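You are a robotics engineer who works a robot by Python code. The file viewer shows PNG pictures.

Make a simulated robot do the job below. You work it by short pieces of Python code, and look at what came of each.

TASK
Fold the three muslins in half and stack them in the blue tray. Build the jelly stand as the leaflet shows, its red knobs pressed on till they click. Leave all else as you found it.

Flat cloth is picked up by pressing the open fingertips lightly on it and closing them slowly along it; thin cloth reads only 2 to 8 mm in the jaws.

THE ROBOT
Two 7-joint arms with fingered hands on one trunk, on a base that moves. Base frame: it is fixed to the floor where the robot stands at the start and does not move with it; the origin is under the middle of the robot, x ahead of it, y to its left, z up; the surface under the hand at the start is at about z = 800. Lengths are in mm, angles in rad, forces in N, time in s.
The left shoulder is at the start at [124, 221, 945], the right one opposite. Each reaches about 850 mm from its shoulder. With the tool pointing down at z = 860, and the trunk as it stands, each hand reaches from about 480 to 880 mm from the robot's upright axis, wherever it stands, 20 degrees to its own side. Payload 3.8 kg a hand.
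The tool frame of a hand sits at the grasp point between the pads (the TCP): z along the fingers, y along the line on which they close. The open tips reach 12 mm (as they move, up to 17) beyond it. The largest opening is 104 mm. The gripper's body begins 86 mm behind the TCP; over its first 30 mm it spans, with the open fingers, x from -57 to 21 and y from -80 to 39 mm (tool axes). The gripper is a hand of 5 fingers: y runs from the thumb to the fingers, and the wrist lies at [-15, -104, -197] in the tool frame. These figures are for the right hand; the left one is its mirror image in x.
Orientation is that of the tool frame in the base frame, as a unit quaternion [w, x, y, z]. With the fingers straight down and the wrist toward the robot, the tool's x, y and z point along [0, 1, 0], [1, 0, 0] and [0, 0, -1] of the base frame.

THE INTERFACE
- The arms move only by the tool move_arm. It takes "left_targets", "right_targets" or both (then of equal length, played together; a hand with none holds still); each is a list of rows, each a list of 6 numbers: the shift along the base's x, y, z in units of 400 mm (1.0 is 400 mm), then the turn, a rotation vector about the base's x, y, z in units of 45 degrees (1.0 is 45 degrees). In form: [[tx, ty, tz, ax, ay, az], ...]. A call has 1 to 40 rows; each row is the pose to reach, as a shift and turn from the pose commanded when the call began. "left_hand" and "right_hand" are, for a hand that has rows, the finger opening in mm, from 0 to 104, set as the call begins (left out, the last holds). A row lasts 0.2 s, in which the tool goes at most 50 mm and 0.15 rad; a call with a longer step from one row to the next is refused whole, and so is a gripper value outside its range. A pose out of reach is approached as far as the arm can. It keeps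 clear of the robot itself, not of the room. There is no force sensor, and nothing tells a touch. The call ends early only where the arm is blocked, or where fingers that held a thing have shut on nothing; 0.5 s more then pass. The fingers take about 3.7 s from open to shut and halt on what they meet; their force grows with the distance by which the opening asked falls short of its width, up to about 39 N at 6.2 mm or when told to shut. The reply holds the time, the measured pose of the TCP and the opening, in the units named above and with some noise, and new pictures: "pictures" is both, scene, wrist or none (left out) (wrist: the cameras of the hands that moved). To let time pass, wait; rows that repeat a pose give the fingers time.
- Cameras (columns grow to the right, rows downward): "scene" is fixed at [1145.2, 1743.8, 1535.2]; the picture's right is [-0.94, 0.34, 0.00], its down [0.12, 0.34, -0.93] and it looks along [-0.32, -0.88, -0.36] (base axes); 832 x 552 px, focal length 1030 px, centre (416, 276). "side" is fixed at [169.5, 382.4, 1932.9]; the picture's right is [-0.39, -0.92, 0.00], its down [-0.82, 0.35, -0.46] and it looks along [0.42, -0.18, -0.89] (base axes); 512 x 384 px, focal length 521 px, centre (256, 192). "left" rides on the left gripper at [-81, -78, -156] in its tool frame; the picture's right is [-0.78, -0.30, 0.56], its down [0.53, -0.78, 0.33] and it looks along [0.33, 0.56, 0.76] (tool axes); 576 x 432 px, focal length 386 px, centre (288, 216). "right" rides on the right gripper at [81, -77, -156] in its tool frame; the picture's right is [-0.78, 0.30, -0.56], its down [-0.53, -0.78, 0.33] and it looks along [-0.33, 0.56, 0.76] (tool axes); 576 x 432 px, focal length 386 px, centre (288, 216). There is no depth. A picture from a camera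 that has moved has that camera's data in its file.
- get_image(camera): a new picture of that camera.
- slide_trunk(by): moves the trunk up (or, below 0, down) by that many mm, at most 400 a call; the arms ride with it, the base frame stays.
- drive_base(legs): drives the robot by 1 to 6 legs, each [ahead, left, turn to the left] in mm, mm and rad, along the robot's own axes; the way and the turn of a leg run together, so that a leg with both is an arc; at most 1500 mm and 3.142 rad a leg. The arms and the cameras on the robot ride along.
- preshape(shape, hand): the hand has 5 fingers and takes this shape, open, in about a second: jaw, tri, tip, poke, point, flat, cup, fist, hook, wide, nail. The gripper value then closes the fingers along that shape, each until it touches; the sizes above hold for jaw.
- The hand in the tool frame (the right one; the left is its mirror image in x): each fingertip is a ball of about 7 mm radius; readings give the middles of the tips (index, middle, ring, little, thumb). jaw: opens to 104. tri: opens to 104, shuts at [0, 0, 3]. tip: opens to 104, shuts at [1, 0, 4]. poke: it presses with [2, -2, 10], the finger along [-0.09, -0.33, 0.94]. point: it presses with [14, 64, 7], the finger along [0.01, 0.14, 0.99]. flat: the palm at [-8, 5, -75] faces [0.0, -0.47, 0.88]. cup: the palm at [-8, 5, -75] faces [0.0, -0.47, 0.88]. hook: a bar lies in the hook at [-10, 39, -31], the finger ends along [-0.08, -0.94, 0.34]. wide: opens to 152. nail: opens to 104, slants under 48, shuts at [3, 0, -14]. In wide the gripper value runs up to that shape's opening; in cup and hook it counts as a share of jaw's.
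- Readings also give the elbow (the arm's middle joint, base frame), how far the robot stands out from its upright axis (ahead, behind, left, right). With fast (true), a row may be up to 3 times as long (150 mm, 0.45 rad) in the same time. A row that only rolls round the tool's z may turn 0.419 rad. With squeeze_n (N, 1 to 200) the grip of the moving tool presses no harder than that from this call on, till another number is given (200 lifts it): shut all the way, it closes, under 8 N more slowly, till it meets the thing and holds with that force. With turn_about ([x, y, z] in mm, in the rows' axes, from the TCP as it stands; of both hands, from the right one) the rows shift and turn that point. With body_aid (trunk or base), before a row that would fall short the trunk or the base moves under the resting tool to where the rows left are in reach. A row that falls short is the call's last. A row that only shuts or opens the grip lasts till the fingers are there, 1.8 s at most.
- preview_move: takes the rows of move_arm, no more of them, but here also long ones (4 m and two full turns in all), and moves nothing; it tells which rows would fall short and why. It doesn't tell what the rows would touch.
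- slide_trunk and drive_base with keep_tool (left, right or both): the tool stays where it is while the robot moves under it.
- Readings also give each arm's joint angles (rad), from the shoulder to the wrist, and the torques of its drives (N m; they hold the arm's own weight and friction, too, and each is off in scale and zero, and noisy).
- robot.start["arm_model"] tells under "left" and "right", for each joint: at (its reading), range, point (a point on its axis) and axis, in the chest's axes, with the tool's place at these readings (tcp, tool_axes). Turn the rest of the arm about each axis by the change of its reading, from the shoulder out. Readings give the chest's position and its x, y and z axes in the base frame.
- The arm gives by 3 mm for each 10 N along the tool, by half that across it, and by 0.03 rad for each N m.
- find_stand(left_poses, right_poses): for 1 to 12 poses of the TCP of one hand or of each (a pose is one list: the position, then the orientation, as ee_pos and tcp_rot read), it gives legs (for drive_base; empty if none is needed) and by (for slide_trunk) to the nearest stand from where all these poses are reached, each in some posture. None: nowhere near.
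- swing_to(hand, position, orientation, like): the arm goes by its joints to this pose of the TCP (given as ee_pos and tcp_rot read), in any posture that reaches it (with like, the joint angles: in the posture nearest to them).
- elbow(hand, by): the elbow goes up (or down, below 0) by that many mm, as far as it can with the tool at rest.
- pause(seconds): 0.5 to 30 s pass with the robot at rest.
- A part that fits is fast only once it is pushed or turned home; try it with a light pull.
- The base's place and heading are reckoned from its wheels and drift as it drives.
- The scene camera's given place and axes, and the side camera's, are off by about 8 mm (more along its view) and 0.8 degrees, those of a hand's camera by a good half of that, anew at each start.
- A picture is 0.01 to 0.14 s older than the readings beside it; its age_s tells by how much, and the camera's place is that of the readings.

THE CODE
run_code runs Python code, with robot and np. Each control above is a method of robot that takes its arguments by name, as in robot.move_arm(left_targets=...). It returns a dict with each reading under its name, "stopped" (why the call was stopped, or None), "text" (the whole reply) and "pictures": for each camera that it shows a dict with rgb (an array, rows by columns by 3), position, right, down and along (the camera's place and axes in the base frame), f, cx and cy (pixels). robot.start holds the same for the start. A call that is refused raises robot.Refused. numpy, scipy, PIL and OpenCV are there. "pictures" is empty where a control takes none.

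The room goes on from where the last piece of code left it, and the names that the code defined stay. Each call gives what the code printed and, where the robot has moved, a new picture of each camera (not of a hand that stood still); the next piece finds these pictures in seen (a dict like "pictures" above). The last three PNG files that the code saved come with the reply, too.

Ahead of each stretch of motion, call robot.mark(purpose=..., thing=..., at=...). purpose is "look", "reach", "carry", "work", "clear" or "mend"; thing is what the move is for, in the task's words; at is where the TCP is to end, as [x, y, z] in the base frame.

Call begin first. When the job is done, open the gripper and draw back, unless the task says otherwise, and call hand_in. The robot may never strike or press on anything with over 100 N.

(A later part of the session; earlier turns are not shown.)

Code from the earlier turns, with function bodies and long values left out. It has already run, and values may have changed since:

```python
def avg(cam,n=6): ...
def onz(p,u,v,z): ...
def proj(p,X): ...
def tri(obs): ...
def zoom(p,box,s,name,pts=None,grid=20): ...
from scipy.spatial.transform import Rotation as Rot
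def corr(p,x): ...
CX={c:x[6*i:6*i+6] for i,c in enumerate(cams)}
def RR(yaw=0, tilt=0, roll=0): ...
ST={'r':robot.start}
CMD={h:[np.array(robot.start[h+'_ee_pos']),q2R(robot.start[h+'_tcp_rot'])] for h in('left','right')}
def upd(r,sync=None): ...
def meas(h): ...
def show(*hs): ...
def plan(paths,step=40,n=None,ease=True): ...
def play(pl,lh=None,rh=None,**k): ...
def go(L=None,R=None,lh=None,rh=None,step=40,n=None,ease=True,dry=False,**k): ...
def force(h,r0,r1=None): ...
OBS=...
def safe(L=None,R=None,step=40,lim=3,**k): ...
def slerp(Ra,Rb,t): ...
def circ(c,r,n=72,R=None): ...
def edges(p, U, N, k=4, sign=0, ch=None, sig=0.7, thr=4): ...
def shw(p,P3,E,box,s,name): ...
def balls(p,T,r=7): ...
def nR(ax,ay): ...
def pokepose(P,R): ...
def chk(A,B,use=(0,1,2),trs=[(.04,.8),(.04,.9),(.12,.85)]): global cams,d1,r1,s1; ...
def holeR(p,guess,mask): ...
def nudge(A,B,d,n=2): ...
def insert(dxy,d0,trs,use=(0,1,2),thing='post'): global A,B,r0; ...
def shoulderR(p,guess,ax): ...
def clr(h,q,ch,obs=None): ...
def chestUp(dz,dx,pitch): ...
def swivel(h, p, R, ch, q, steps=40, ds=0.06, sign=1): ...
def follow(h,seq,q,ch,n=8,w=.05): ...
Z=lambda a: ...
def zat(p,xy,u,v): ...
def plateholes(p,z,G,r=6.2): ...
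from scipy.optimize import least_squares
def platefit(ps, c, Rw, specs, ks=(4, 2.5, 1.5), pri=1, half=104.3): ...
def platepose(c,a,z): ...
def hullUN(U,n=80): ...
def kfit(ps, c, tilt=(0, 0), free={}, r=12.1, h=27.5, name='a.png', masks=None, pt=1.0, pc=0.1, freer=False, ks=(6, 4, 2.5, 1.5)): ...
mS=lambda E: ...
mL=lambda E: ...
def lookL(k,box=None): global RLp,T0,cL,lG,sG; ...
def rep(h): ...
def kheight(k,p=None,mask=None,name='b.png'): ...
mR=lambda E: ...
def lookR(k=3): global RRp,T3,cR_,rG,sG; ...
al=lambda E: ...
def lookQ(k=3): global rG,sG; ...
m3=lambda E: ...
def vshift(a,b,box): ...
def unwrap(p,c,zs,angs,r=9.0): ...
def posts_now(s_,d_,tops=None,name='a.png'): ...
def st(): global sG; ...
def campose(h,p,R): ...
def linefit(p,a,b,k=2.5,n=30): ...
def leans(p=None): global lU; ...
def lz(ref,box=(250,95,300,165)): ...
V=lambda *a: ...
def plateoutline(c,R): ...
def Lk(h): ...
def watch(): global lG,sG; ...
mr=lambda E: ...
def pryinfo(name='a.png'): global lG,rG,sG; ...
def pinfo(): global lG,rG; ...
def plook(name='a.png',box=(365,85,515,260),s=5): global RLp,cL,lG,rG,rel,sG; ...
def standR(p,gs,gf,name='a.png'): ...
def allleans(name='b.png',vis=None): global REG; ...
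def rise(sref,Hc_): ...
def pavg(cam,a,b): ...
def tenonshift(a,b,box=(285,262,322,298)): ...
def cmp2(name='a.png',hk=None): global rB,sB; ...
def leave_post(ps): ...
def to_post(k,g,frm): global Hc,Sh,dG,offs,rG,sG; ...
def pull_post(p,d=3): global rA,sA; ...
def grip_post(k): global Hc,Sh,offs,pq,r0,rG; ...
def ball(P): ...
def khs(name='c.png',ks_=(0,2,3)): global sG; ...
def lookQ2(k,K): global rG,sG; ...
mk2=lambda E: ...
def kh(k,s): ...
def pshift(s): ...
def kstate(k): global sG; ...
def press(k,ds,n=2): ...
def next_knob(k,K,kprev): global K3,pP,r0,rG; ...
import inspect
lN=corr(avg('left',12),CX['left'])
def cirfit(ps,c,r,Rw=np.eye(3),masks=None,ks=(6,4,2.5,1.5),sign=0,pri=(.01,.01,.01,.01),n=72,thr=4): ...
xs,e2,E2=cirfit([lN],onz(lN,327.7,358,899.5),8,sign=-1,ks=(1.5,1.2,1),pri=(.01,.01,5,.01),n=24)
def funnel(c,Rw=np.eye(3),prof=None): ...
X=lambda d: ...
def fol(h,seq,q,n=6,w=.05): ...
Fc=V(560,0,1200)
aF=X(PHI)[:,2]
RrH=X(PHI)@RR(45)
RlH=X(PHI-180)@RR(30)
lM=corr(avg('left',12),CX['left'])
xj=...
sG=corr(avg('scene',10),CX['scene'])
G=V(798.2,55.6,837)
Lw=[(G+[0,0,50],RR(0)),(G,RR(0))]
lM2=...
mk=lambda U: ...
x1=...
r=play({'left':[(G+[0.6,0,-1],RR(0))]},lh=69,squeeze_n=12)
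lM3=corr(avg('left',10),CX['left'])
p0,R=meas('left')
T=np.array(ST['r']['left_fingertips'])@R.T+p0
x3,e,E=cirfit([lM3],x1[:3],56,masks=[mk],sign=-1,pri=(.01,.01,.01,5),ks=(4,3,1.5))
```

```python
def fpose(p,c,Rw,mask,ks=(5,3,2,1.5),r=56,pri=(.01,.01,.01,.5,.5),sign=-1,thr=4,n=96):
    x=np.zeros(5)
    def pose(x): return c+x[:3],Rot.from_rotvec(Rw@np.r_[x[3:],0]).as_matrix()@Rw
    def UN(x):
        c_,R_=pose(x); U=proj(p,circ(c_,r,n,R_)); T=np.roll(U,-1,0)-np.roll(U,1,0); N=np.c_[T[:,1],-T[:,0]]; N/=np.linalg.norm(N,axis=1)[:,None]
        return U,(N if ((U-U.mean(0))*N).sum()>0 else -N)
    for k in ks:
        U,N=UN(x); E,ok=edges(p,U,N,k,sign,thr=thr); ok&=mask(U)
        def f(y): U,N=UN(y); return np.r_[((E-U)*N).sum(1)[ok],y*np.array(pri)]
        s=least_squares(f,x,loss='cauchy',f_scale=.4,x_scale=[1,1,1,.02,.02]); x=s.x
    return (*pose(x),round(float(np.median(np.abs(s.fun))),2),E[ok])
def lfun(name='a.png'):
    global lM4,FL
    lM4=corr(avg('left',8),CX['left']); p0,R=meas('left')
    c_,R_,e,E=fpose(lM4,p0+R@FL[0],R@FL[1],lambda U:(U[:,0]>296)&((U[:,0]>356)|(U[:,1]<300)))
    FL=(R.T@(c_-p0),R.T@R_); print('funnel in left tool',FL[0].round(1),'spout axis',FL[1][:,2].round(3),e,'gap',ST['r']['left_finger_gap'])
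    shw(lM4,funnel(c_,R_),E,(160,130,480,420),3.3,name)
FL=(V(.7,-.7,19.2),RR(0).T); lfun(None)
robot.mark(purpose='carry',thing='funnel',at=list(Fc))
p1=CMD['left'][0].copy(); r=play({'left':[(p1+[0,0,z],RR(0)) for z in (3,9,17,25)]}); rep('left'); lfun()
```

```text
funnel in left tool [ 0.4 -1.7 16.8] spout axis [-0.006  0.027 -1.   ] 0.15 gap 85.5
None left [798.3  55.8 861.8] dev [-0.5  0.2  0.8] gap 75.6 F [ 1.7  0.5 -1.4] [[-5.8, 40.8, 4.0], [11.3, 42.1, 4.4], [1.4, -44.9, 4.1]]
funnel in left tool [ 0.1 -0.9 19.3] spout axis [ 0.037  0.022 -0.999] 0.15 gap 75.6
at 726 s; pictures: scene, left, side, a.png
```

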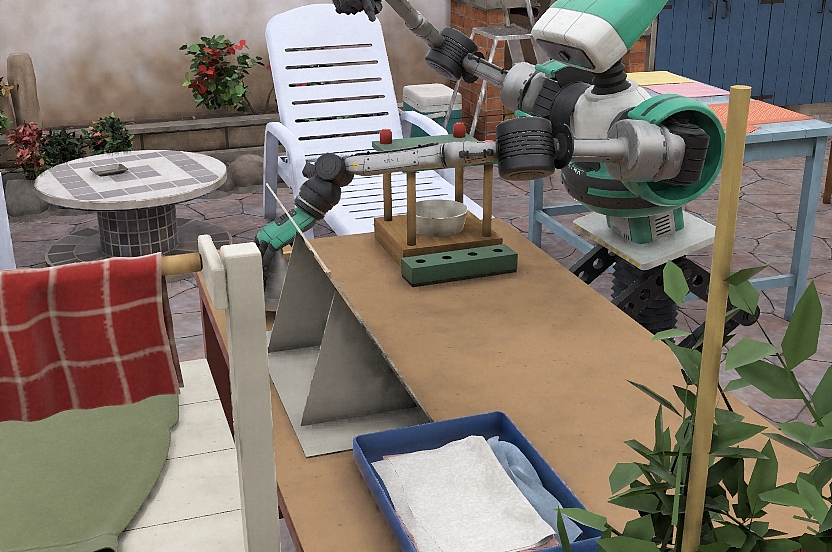

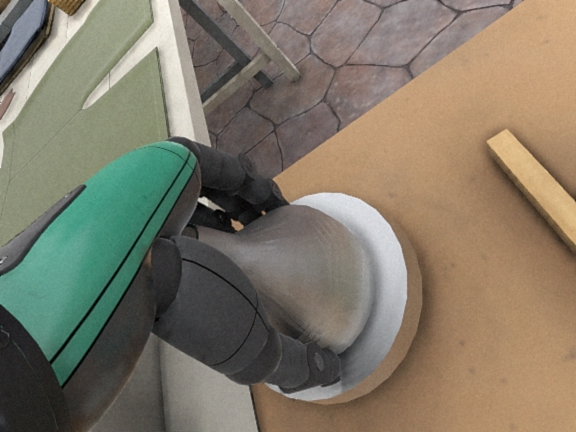

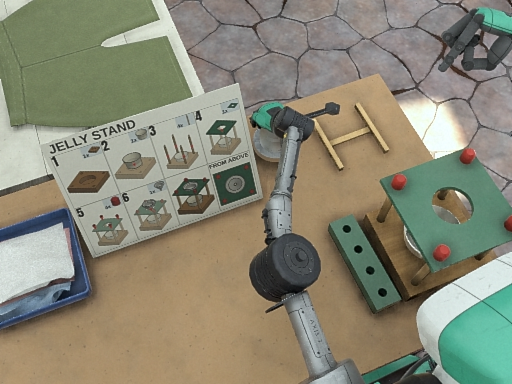

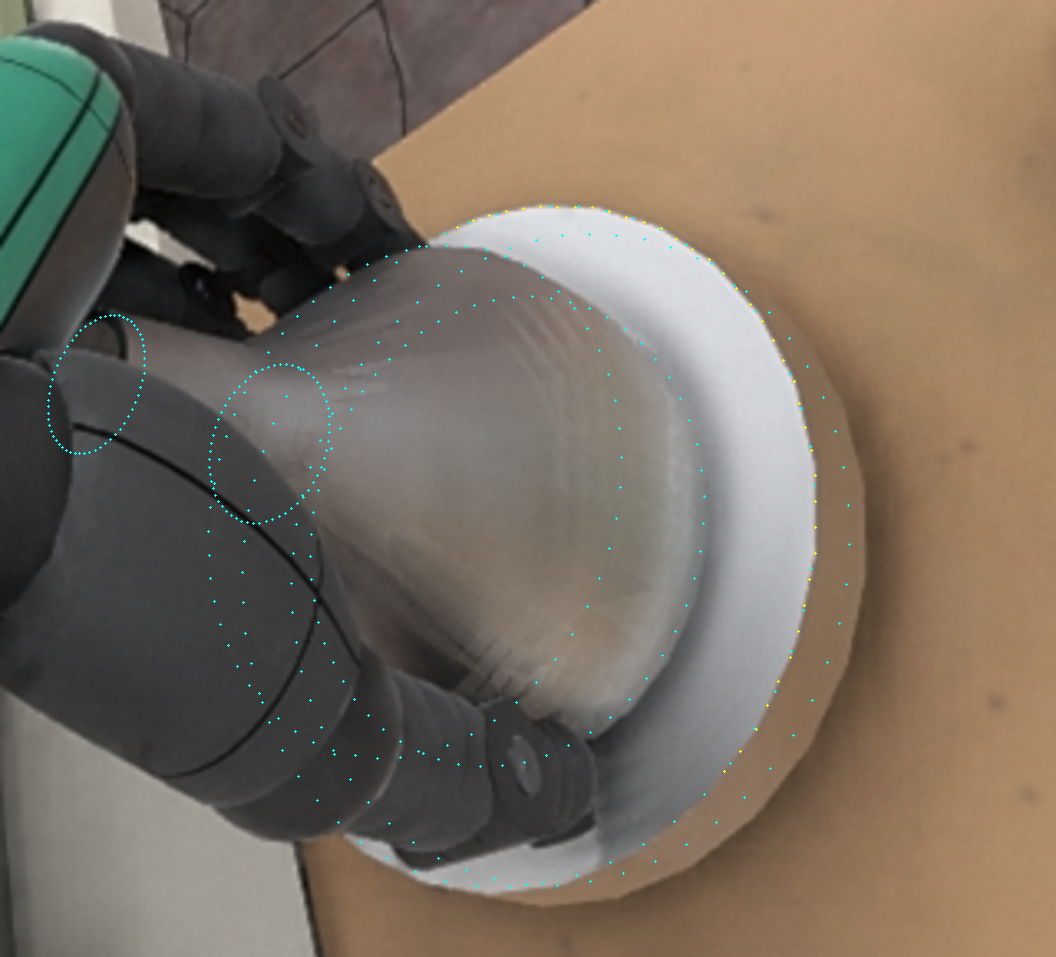

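```python
pLH=Fc-19.3*aF
Lw=[(V(792,50,940),RR(0)),(V(735,28,1050),slerp(RR(0),RlH,.2)),(V(640,12,1150),slerp(RR(0),RlH,.62)),(pLH,RlH)]
pR0=CMD['right'][0].copy(); pRS=Fc+85*aF-54*RrH[:,1]
Rw=[(pR0+(pRS-pR0)*t,RrH) for t in (.1,.3,.6,1)]
ok=safe(Lw,Rw,step=35)
pl=plan({'left':Lw,'right':Rw},35); print(len(pl['left']))
for (p,R),(p2,R2) in zip(pl['left'],pl['right']):
    Fp=np.vstack(funnel(p+R@FL[0],R@FL[1],[(-17,56),(0,56)]))
    d={o:round(np.min(np.linalg.norm(Fp[:,None]-P[None],axis=2))-ro) for o,(P,ro) in OBS.items()}; print(p.round(),d,round(np.linalg.norm(Fp-p2,axis=1).min()))
```

```text
clear {('left', 'leaflet'): (30, 'palm_o', 0)} ikerr {'left': np.float64(0.0), 'right': np.float64(0.0)} {'left': array([ 1.81,  1.01, -1.51,  2.14,  2.11,  0.27,  1.85]), 'right': array([ 1.76,  1.16, -0.84,  1.88,  2.21, -0.9 ,  0.25])}
25
[799.  55. 874.] {'posts': 251, 'leaflet': 65, 'plate': 277, 'knobs': 303} 490
[797.  53. 902.] {'posts': 249, 'leaflet': 56, 'plate': 261, 'knobs': 287} 464
[793.  51. 935.] {'posts': 244, 'leaflet': 48, 'plate': 243, 'knobs': 267} 431
[785.  46. 966.] {'posts': 233, 'leaflet': 47, 'plate': 223, 'knobs': 246} 394
[772.  40. 995.] {'posts': 217, 'leaflet': 53, 'plate': 201, 'knobs': 222} 355
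[ 755.   34. 1022.] {'posts': 198, 'leaflet': 67, 'plate': 179, 'knobs': 199} 317
[ 740.   29. 1044.] {'posts': 180, 'leaflet': 82, 'plate': 161, 'knobs': 178} 284
[ 727.   26. 1061.] {'posts': 167, 'leaflet': 97, 'plate': 150, 'knobs': 165} 257
[ 716.   23. 1076.] {'posts': 157, 'leaflet': 112, 'plate': 142, 'knobs': 154} 234
[ 704.   21. 1090.] {'posts': 149, 'leaflet': 128, 'plate': 136, 'knobs': 146} 212
[ 693.   18. 1102.] {'posts': 142, 'leaflet': 143, 'plate': 131, 'knobs': 139} 193
[ 683.   16. 1114.] {'posts': 137, 'leaflet': 158, 'plate': 127, 'knobs': 134} 174
[ 672.   15. 1124.] {'posts': 132, 'leaflet': 174, 'plate': 124, 'knobs': 128} 156
[ 662.   13. 1134.] {'posts': 127, 'leaflet': 188, 'plate': 120, 'knobs': 124} 141
[ 652.   12. 1142.] {'posts': 123, 'leaflet': 201, 'plate': 118, 'knobs': 119} 127
[ 641.   12. 1149.] {'posts': 119, 'leaflet': 214, 'plate': 116, 'knobs': 115} 116
[ 631.   12. 1156.] {'posts': 116, 'leaflet': 226, 'plate': 116, 'knobs': 112} 107
[ 621.   12. 1162.] {'posts': 115, 'leaflet': 238, 'plate': 118, 'knobs': 110} 100
[ 611.   12. 1168.] {'posts': 115, 'leaflet': 249, 'plate': 121, 'knobs': 110} 95
[ 601.   12. 1173.] {'posts': 118, 'leaflet': 258, 'plate': 124, 'knobs': 112} 92
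[ 590.   13. 1178.] {'posts': 119, 'leaflet': 267, 'plate': 127, 'knobs': 114} 88
[ 581.   13. 1182.] {'posts': 122, 'leaflet': 275, 'plate': 132, 'knobs': 116} 83
[ 571.   14. 1185.] {'posts': 125, 'leaflet': 282, 'plate': 137, 'knobs': 118} 76
[ 563.   14. 1187.] {'posts': 127, 'leaflet': 287, 'plate': 141, 'knobs': 121} 69
[ 560.   15. 1188.] {'posts': 129, 'leaflet': 289, 'plate': 143, 'knobs': 122} 66
at 726 s; pictures: scene, side
```

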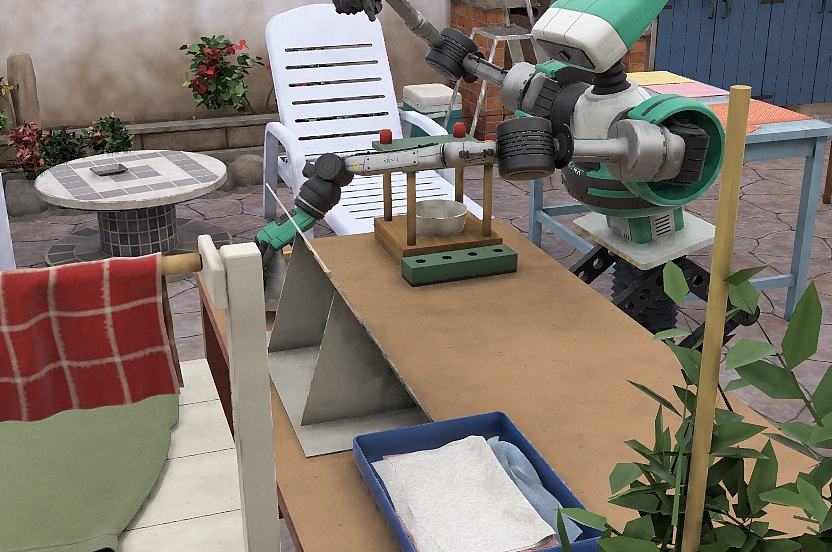

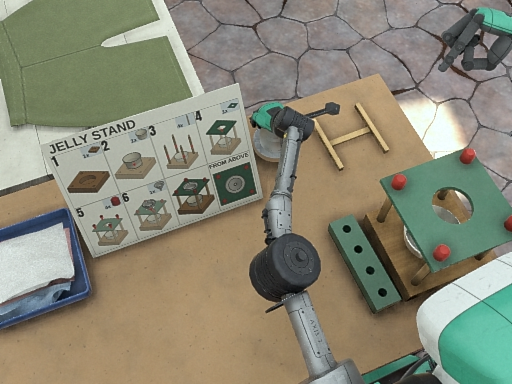

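```python
if ok:
    robot.mark(purpose='carry',thing='funnel',at=list(pLH))
    upd(robot.preshape(shape='tri',hand='right'))
    r=go(Lw,Rw,rh=26,step=35); show('left'); show('right'); lfun()
```

```text
left [ 559.2   14.5 1188.6] ypr [ -20.   -22.8 -134.2] gap 74.1 dev [-0.8 -0.3  1. ] q [1.611, 0.993, -1.286, 2.155, 2.405, 0.195, 1.491] tq [9.91, 0.25, 13.55, 0.35, -0.41, 0.45, 0.0] elbow [297.0, 472.9, 1042.1]
base [39.7, 20.1, 0.001] chest [79.3, 21.5, 1078.5] t 732.6
right [ 521.3  -90.  1225.9] ypr [32.8 32.9 40.2] gap 26.0 dev [-0.5 -0.3  0.5] q [2.183, 1.237, -1.344, 1.876, 2.44, -0.787, 0.106] tq [9.1, -2.24, 6.95, -1.99, 0.34, 1.14, -0.27] elbow [231.9, -465.9, 1121.0]
base [39.7, 20.1, 0.001] chest [79.3, 21.5, 1078.5] t 732.6
funnel in left tool [-8.3 -8.7 39.3] spout axis [ 0.397  0.029 -0.917] 0.19 gap 74.1
at 733 s; pictures: scene, right, left, side, a.png
```

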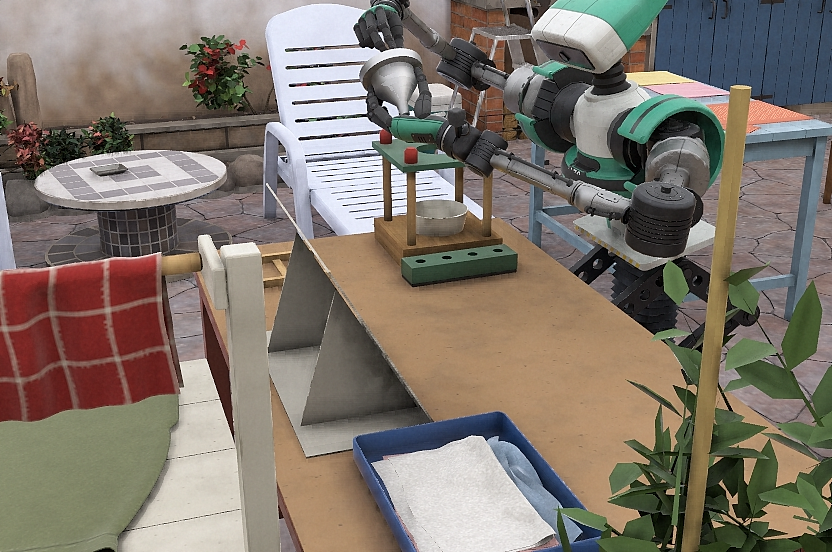

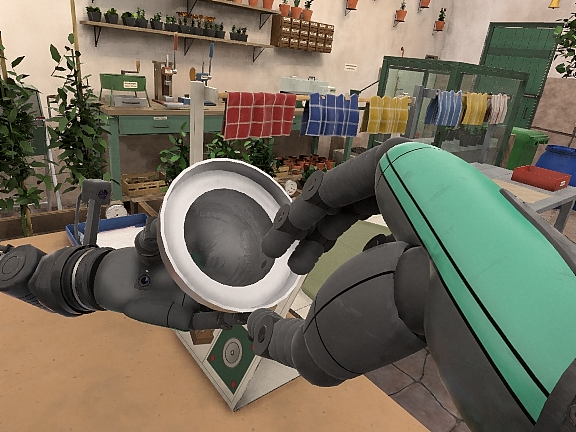

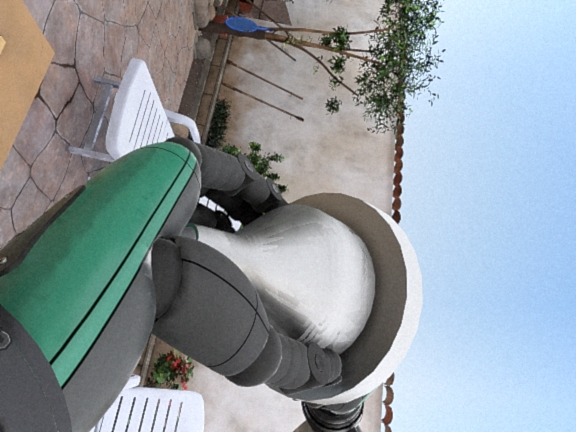

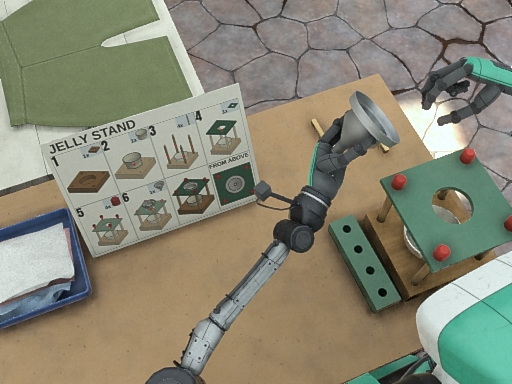

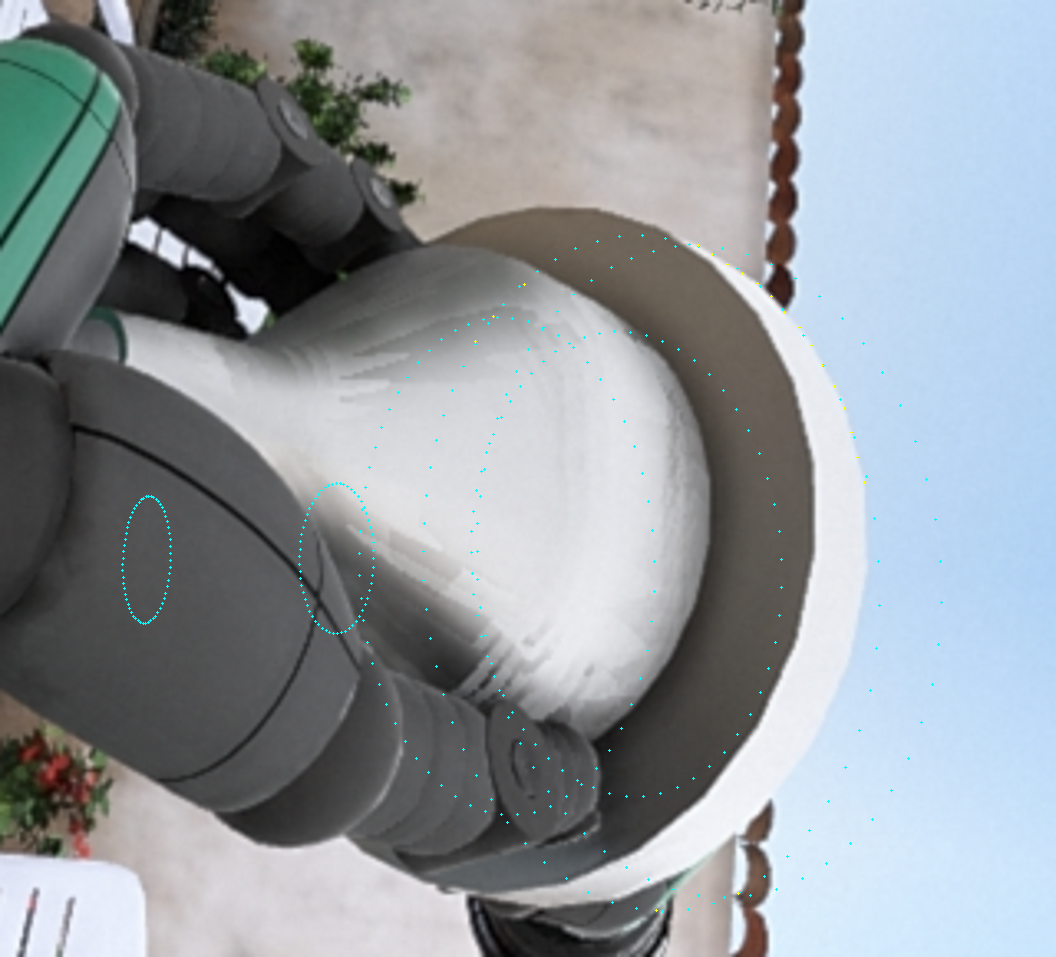

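```python
FL=(V(.1,-.9,19.3),nR(0,0)@RR(0).T)
p0,R=meas('left'); c_,R_,e,E=fpose(lM4,p0+R@FL[0],R@FL[1],lambda U:(U[:,0]>296)&((U[:,0]>356)|(U[:,1]<300)),sign=1,ks=(3,2,1.5)); FL=(R.T@(c_-p0),R.T@R_); print(FL[0].round(1),FL[1][:,2].round(3),e)
cL,RL_=c_,R_; print(cL.round(1),(-RL_[:,2]).round(3),aF.round(3))
rM=corr(avg('right',10),CX['right'])
shw(rM,funnel(cL,RL_,[(-17,56),(-2,54),(-2,37)]),None,(150,145,330,365),4.8,'a.png')
zoom(rM,(150,145,330,365),4.8,'b.png',grid=0)
```

```text
[ 0.8 -1.  18.4] [ 0.032  0.029 -0.999] 0.14
[ 558.1    0.2 1200.3] [ 0.    -0.738  0.675] [ 0.    -0.766  0.643]
at 733 s; pictures: a.png, b.png
```

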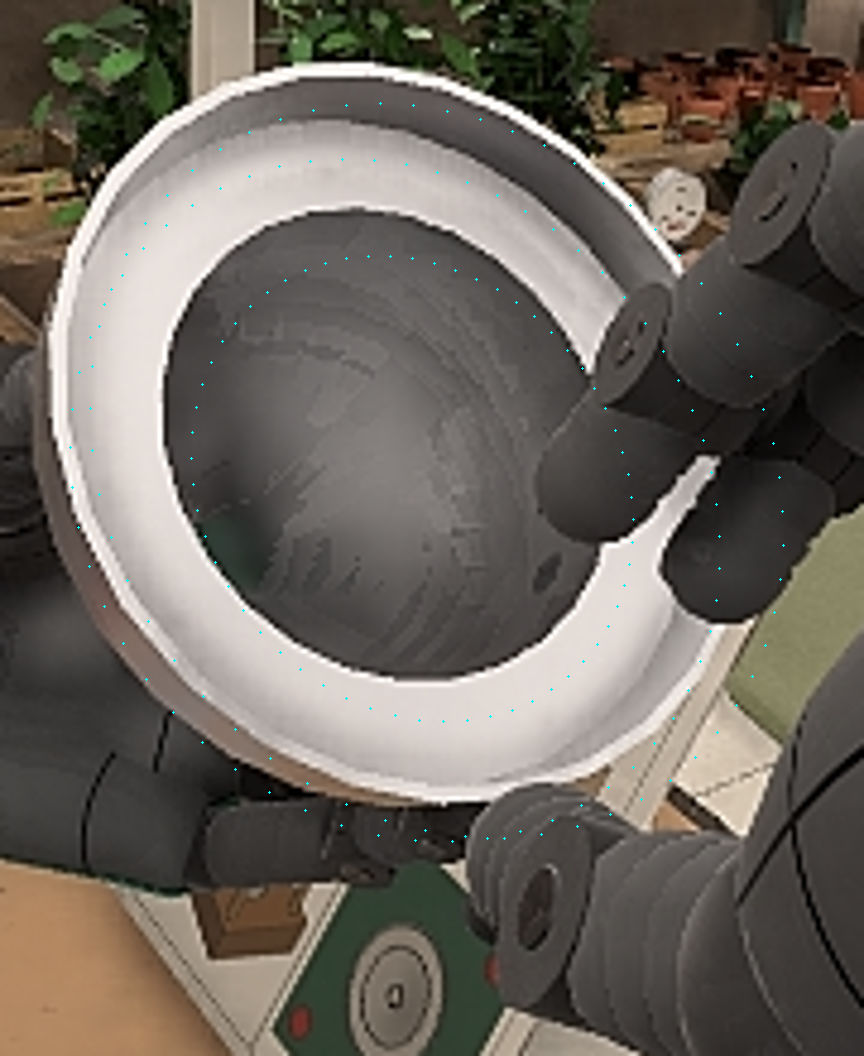

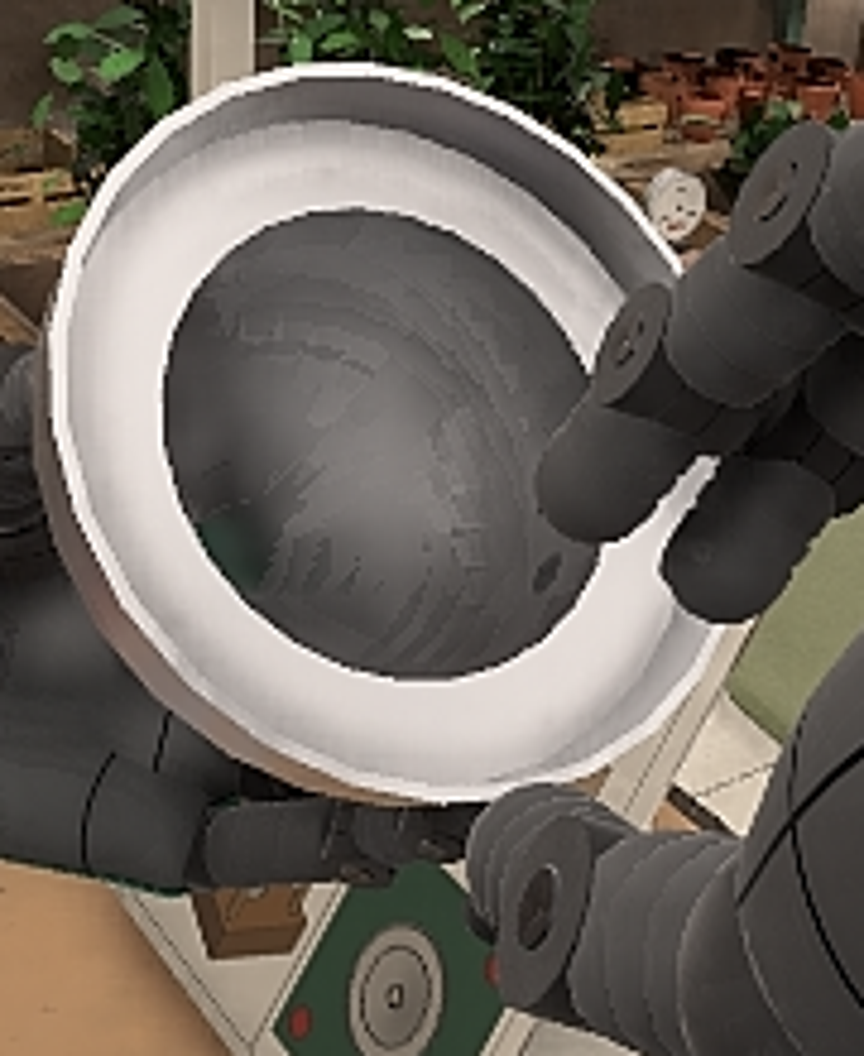

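```python
def mouthfit(p,c,Rw,par,mask,ks=(10,6,3,2,1.5),free=True,pr=.5):
    # c: centre of the rim's top; Rw[:,2] points to the spout; par: step depth, bore radius, inner wall radius
    x=np.r_[np.zeros(5),par]
    def pose(x): return c+x[:3],Rot.from_rotvec(Rw@np.r_[x[3:5],0]).as_matrix()@Rw
    def UN(x,j):
        c_,R_=pose(x); h,r=[(0,56),(x[5],x[6]),(0,x[7]),(x[5],x[7])][j]; U=proj(p,circ(c_+h*R_[:,2],r,120,R_)); T=np.roll(U,-1,0)-np.roll(U,1,0); N=np.c_[T[:,1],-T[:,0]]; N/=np.linalg.norm(N,axis=1)[:,None]
        return U,(N if ((U-U.mean(0))*N).sum()>0 else -N)
    for k in ks:
        D=[]
        for j,sg in((0,-1),(1,1),(2,1),(3,-1)):
            if j>1 and k>3: continue
            U,N=UN(x,j); E,ok=edges(p,U,N,k if j<2 else min(k,2.5),sg,thr=12 if j<2 else 6); ok&=mask(U)
            if j>1:
                far=((UN(x,2)[0]-UN(x,3)[0])*N).sum(1)>5; ok&=far
            D.append((j,E,ok))
        def f(y):
            o=[]
            for j,E,ok in D: U,N=UN(y,j); o.append(((E-U)*N).sum(1)[ok])
            return np.concatenate(o+[y[:3]*.01,y[3:5]*pr,(y[5:]-par)*(.05 if free else 20)])
        s=least_squares(f,x,loss='cauchy',f_scale=max(.4,k/6),x_scale=[1,1,1,.02,.02,1,1,1]); x=s.x
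    return (*pose(x),x[5:],round(float(np.median(np.abs(s.fun))),2),np.vstack([E[ok] for j,E,ok in D]))
from matplotlib.path import Path as MP_
```

```text
Traceback (most recent call last):
  File "code426", line 22, in <module>
    from matplotlib.path import Path as MP_
ModuleNotFoundError: No module named 'matplotlib'
at 733 s; pictures: none, as the robot has not moved
```

```python
msk=lambda U:~(((U[:,0]>258)&(U[:,1]>196)&(U[:,1]<280))|((U[:,0]>244)&(U[:,1]>304)))
cM,RM,par,e,E=mouthfit(rM,cL-17*RL_[:,2]+V(-3,-2,6),RL_,np.array([14,37,54.]),msk)
print(cM.round(1),(-RM[:,2]).round(3),par.round(1),e,'left says',(cL-17*RL_[:,2]).round(1),(-RL_[:,2]).round(3))
p0,R=meas('right'); T=np.array(ST['r']['right_fingertips'])@R.T+p0; print(ST['r']['right_fingertips'])
shw(rM,funnel(cM,RM,[(0,56),(par[0],par[1]),(par[0],par[2]),(par[0]+2,56)])+balls(rM,T[[0,1]])+balls(rM,T[[4]],8.5),E,(150,145,330,365),4.8,'a.png')
```

```text
[ 553.9   -9.3 1217.5] [ 0.013 -0.747  0.665] [11.7 37.  53.8] 0.11 left says [ 558.1  -12.3 1211.7] [ 0.    -0.738  0.675]
[[9.0, 20.0, 4.1], [-9.9, 20.0, 3.2], [-24.7, -6.6, -55.4], [-36.9, -8.7, -61.2], [0.3, -20.6, 2.8]]
at 733 s; pictures: a.png
```

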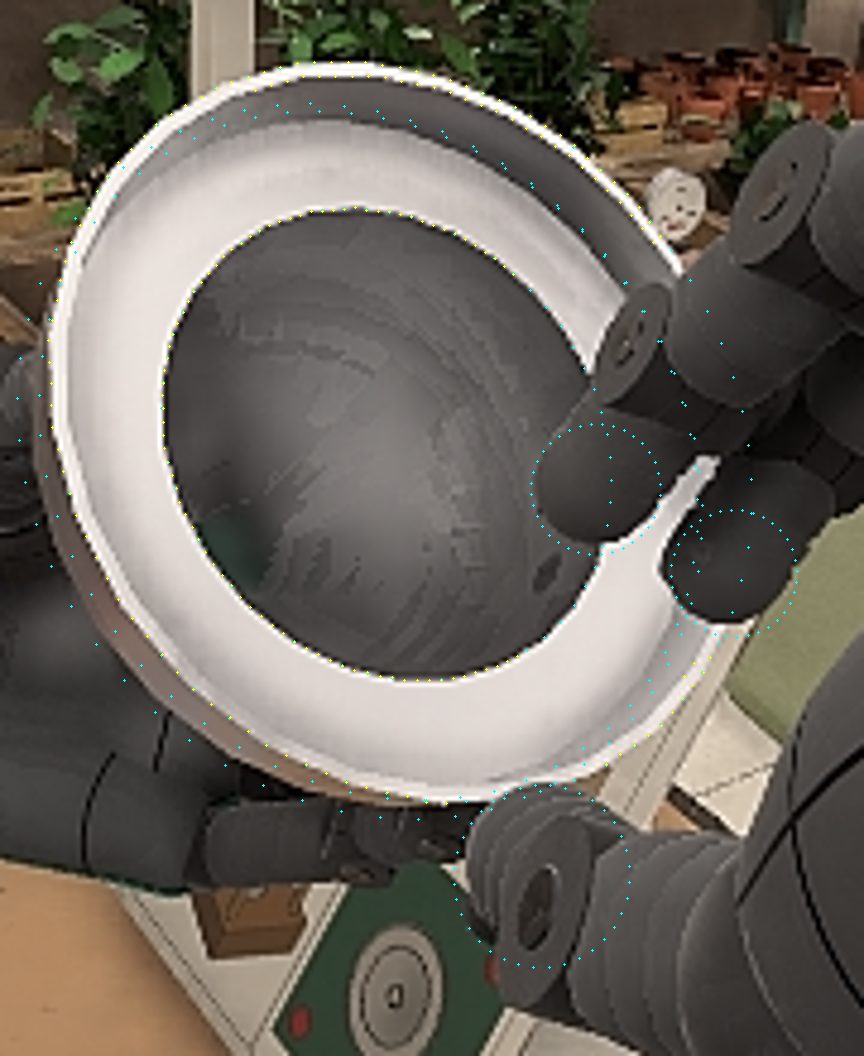

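```python
def rimhr(p,c,Rw,mask,x=(13.5,58),ks=(3,2,1.5),sign=0):
    x=np.array(x,float)
    def UN(x):
        U=proj(p,circ(c-x[0]*Rw[:,2],x[1],160,Rw)); T=np.roll(U,-1,0)-np.roll(U,1,0); N=np.c_[T[:,1],-T[:,0]]; N/=np.linalg.norm(N,axis=1)[:,None]
        return U,(N if ((U-U.mean(0))*N).sum()>0 else -N)
    for k in ks:
        U,N=UN(x); E,ok=edges(p,U,N,k,sign,thr=3); ok&=mask(U)
        s=least_squares(lambda y:((E-UN(y)[0])*UN(y)[1]).sum(1)[ok],x,loss='cauchy',f_scale=.4); x=s.x
    return x.round(2),round(float(np.median(np.abs(s.fun))),2),E[ok]
x,e,E=rimhr(lM4,cL,RL_,lambda U:((U[:,0]>378)&(U[:,1]<372))|((U[:,1]>385)&(U[:,0]>305)&(U[:,0]<365))); print(x,e)
shw(lM4,funnel(cL,RL_,[(-x[0],x[1]),(0,56),(0,39.3),(26,39)]),E,(260,180,440,420),4.4,'b.png')
RIM=x[1]; HCOL=x[0]
src=inspect.getsource(mouthfit).replace('(0,56),','(0,RIM),').replace('(x[5],x[7])][j]','(x[5],x[7]-(RIM-56))][j]'); exec(src)
cM,RM,par,e,E=mouthfit(rM,rM['position']+(cM-rM['position'])*RIM/56,RM,par*RIM/56,msk,ks=(3,2,1.5))
print(cM.round(1),(-RM[:,2]).round(3),par.round(1),e,'left says',(cL-HCOL*RL_[:,2]).round(1),(-RL_[:,2]).round(3))
shw(rM,funnel(cM,RM,[(0,RIM),(par[0],par[1]),(par[0],par[2]-(RIM-56)),(HCOL,56)]),E,(150,145,330,365),4.8,'a.png')
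dG=corr(avg('side',10),CX['side'])
shw(dG,funnel(cM,RM,[(0,RIM),(HCOL,56)])+balls(dG,T[[0,1]])+balls(dG,T[[4]],8.5),None,(320,55,500,175),7,'c.png')
```

```text
[14.57 58.41] 0.24
[ 560.1   -0.5 1212.6] [ 0.012 -0.747  0.665] [11.9 38.6 56.3] 0.14 left says [ 558.1  -10.6 1210.1] [ 0.    -0.738  0.675]
at 733 s; pictures: b.png, a.png, c.png
```

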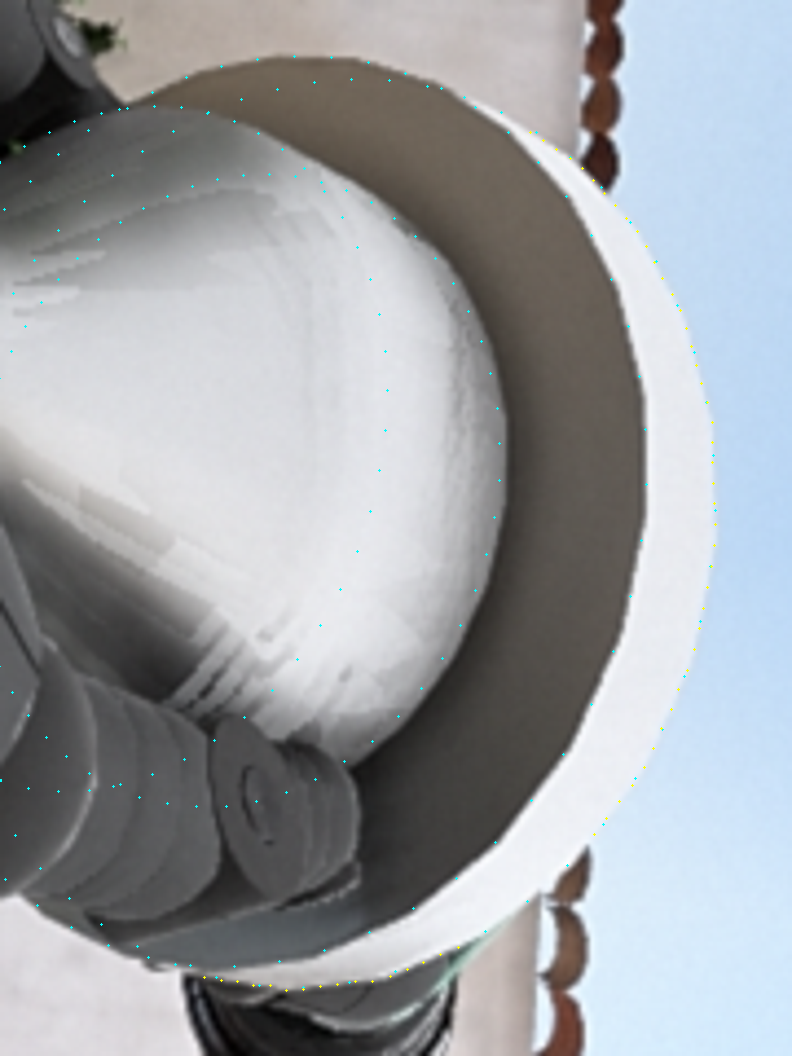

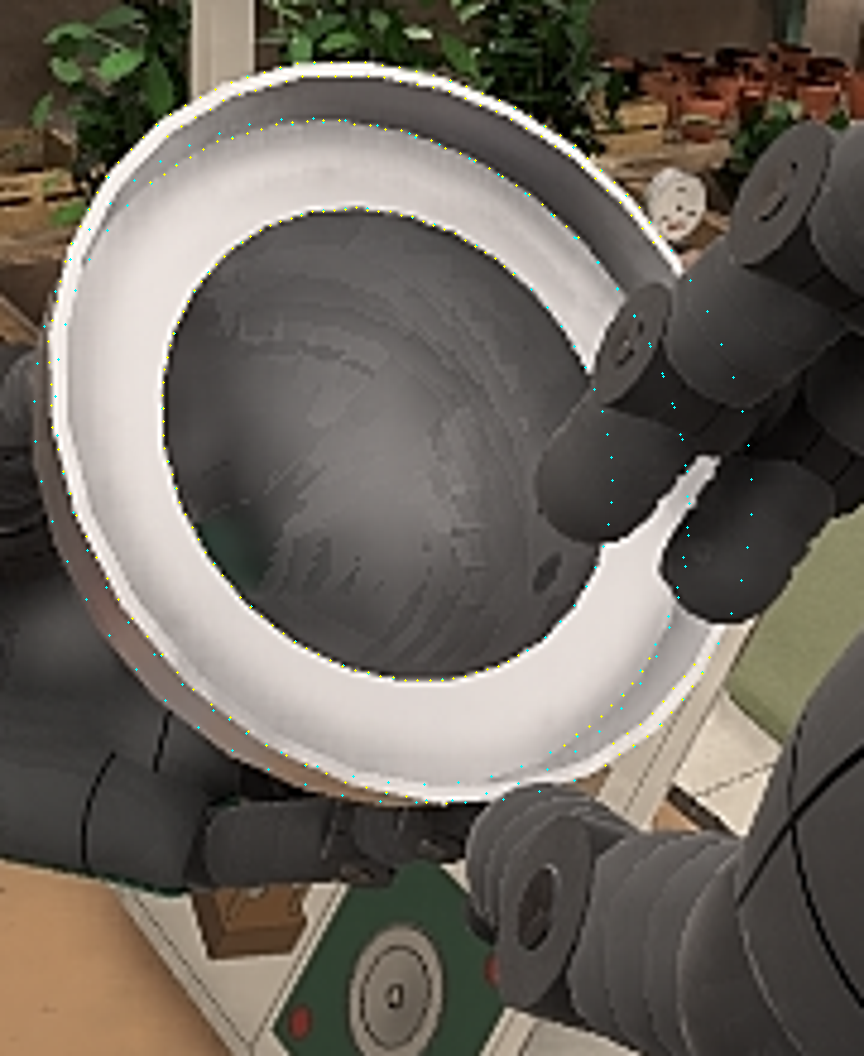

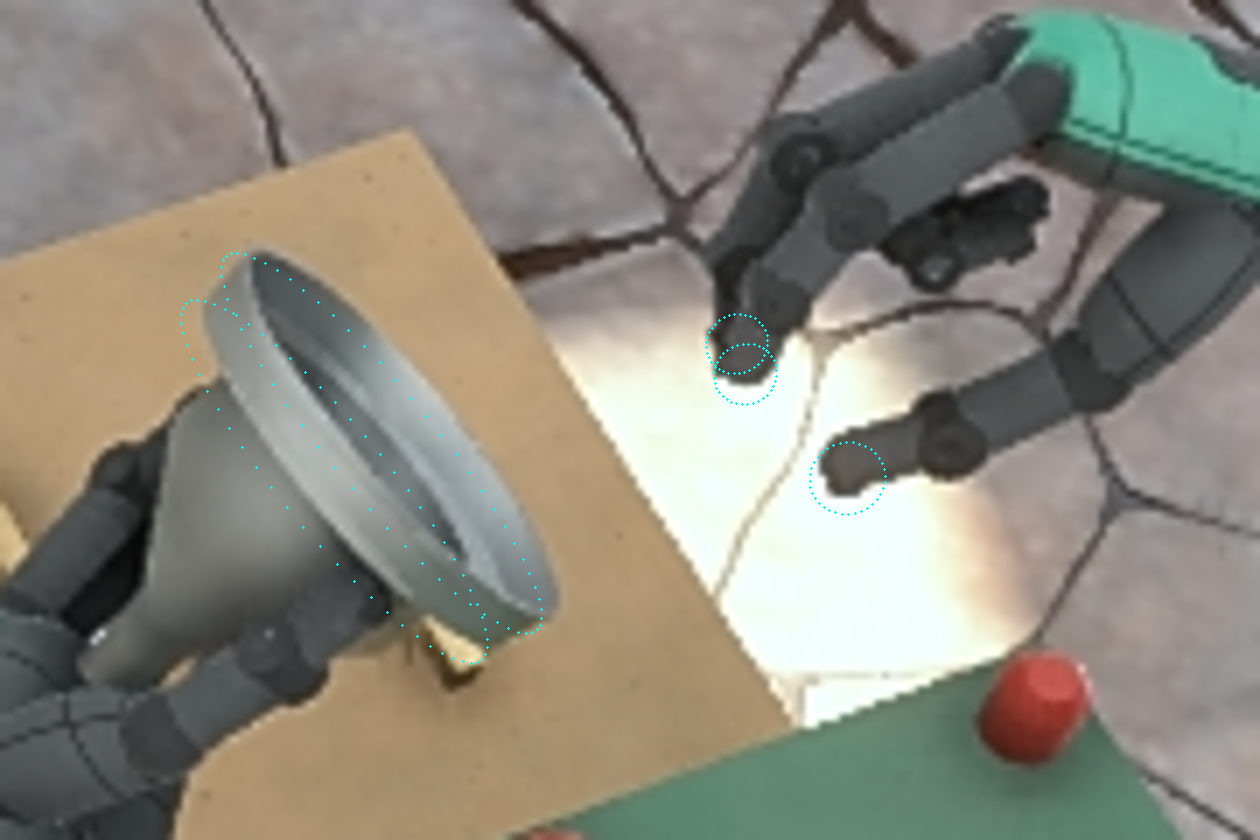

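```python
ray=(cM-rM['position']); ray/=np.linalg.norm(ray); cM1=cM-5*ray; aM=-RM[:,2]
def align(a): 
    v=np.cross([0,0,1.],a); return Rot.from_rotvec(v/np.linalg.norm(v)*np.arccos(a[2])).as_matrix()
def gpose(c,a,up=0):
    Rf=align(a); Rg=Rf@RR(45,12); yh=(Rf@RR(45))[:,1]; return c+(up-5.3)*a-56.2*yh-3.2*Rg[:,2],Rg
tg=gpose(cM1,aM,17); Rw=[tg]
if safe(None,Rw,step=20):
    robot.mark(purpose='reach',thing='funnel',at=list(gpose(cM1,aM)[0]))
    r=go(None,Rw,rh=22,step=20); r0=r; show('right')
def rfun(c,Rw,name='a.png',ks=(8,5,3,2,1.5)):
    global rM2,dG
    rM2=corr(avg('right',8),CX['right']); p0,R=meas('right'); T=np.array(ST['r']['right_fingertips'])@R.T+p0; ut=proj(rM2,T)
    m=lambda U:~(((U[:,0]>ut[0,0]-18)&(U[:,1]>150)&(U[:,0]+U[:,1]>445))|((U[:,0]>ut[4,0]-25)&(U[:,1]>ut[4,1]-24)))
    c_,R_,pa,e,E=mouthfit(rM2,c,Rw,par,m,ks=ks,free=False)
    print('rim centre',c_.round(1),'axis',(-R_[:,2]).round(3),e); 
    for nm,i in(('index',0),('middle',1),('thumb',4)):
        v=R_.T@(T[i]-c_); print('  ',nm,'r %.1f depth %.1f'%(np.hypot(*v[:2]),v[2]))
    U=proj(rM2,circ(c_,RIM,40,R_)); b=np.r_[U.min(0)-12,U.max(0)+30].astype(int)
    shw(rM2,funnel(c_,R_,[(0,RIM),(par[0],par[1]),(par[0],par[2]-(RIM-56)),(HCOL,56)])+balls(rM2,T[[0,1]])+balls(rM2,T[[4]],8.5),E,b,1000/(b[3]-b[1]),name)
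    dG=corr(avg('side',10),CX['side']); u=proj(dG,c_); shw(dG,funnel(c_,R_,[(0,RIM),(HCOL,56)])+balls(dG,T[[0,1]])+balls(dG,T[[4]],8.5),None,(u[0]-45,u[1]-45,u[0]+75,u[1]+45),10,'c.png')
    return c_,R_
cM2,RM2=rfun(cM,RM)
```

```text
clear {} ikerr {'right': np.float64(0.0)} {'right': array([ 2.11,  1.29, -1.39,  2.14,  2.14, -0.4 ,  0.35])}
right [ 516.6  -42.5 1195. ] ypr [23.6 40.4 45. ] gap 22.3 dev [-0.6 -0.2  0. ] q [2.152, 1.299, -1.435, 2.15, 2.168, -0.384, 0.333] tq [9.26, -1.27, 6.91, -1.94, 0.04, 1.23, -0.2] elbow [219.1, -473.0, 1108.9]
base [39.7, 20.1, 0.001] chest [79.4, 21.6, 1078.5] t 733.8
rim centre [ 558.8   -2.1 1212.6] axis [ 0.017 -0.76   0.65 ] 0.14
   index r 41.6 depth -18.4
   middle r 40.8 depth -19.5
   thumb r 76.0 depth -11.7
at 734 s; pictures: scene, right, side, a.png, c.png
```

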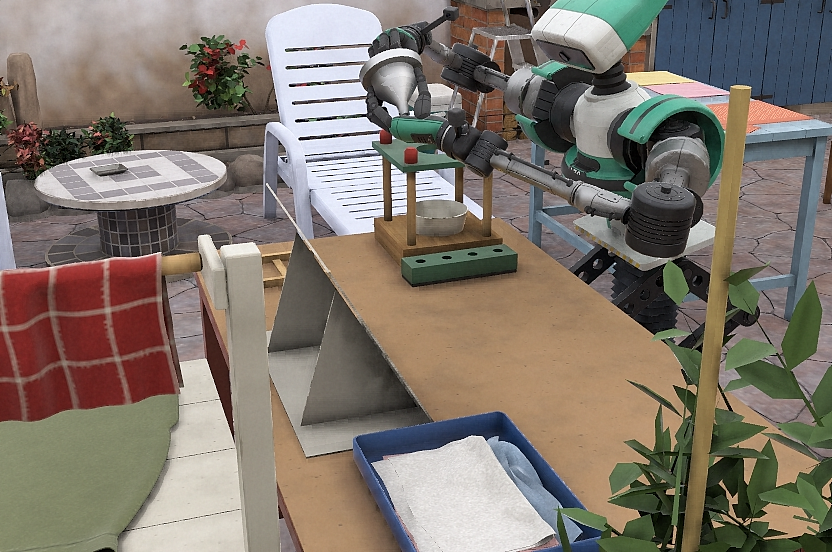

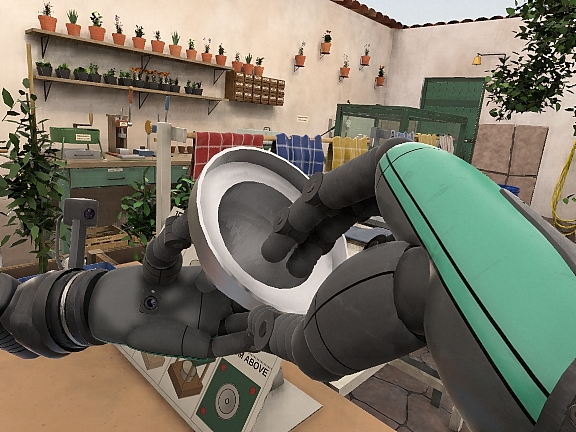

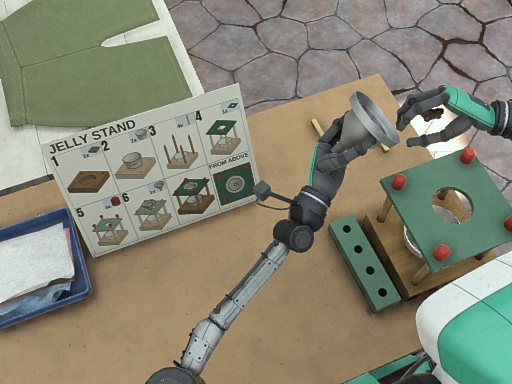

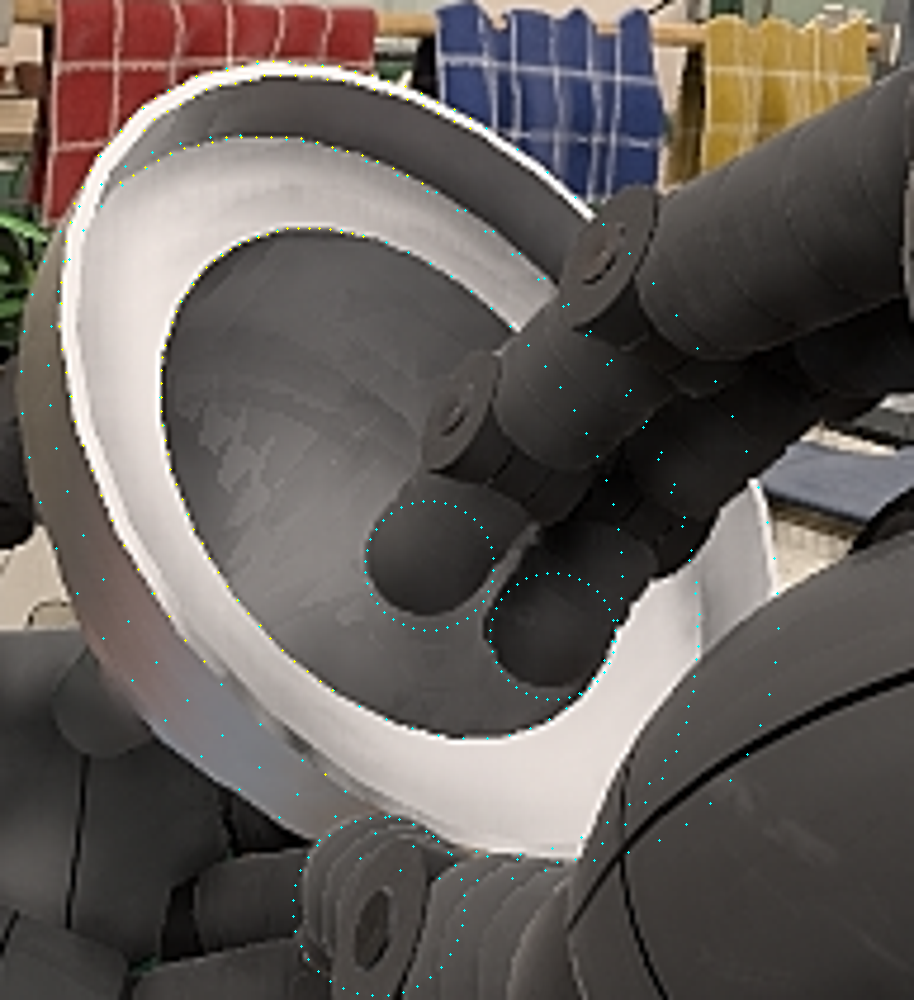

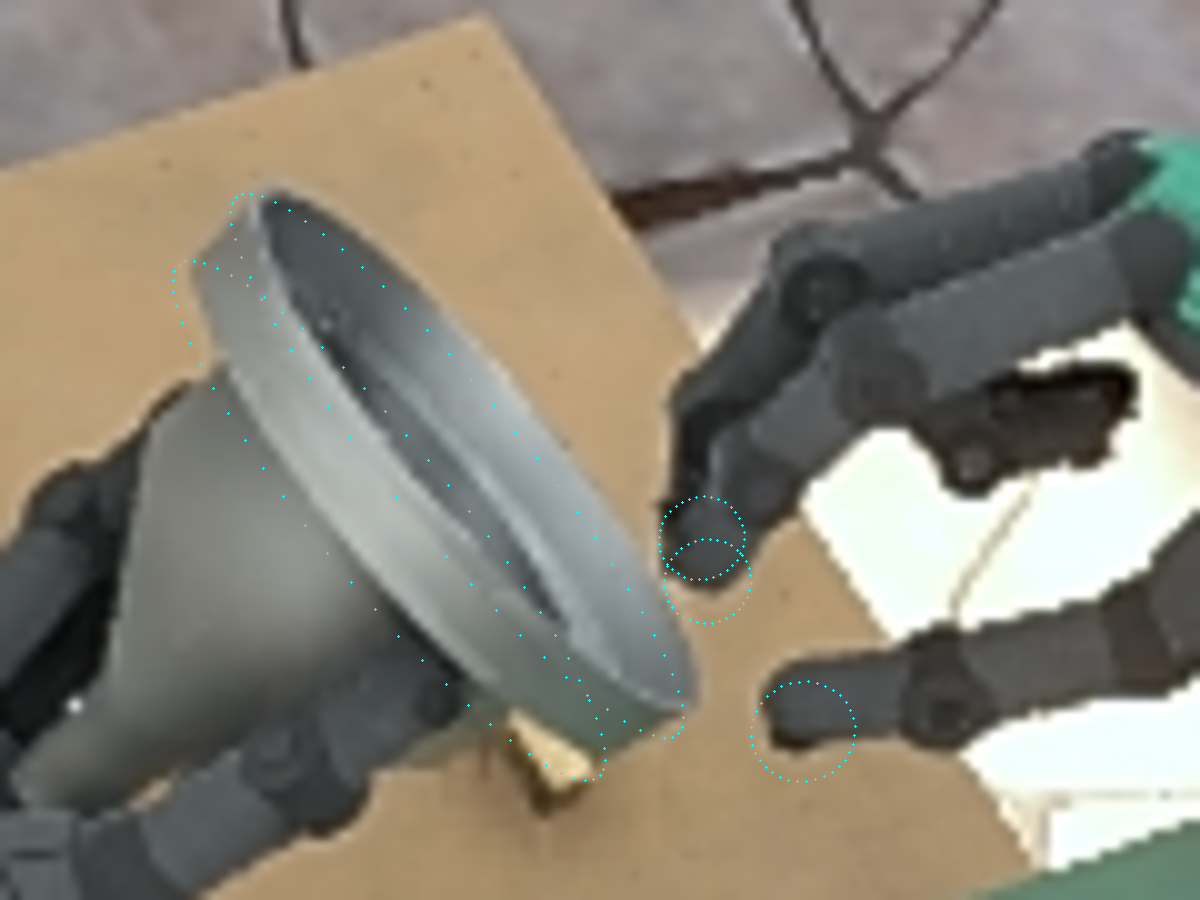

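```python
aM=-(RM2[:,2]+RM[:,2]); aM/=np.linalg.norm(aM); yh=(align(aM)@RR(45))[:,1]
tg=gpose(cM2,aM,0.8); tg=(tg[0]-1.3*yh,tg[1])
r=go(None,[tg],rh=18,step=8); rep('right'); print(force('left',r0))
cM3,RM3=rfun(cM2,RM2,ks=(4,3,2,1.5))
```

```text
None right [ 517.2  -28.4 1182.2] dev [-0.2 -0.   0.9] gap 16.8 F [0.6 1.2 0.2] [[8.3, 15.9, 3.7], [-9.3, 16.2, 4.6], [-0.4, -17.2, 3.0]]
[-1.3  1.1  0.2]
rim centre [ 558.9   -1.9 1212.2] axis [ 0.02  -0.754  0.657] 0.16
   index r 42.5 depth 0.9
   middle r 41.9 depth 1.6
   thumb r 74.0 depth 7.1
at 735 s; pictures: scene, right, side, a.png, c.png
```

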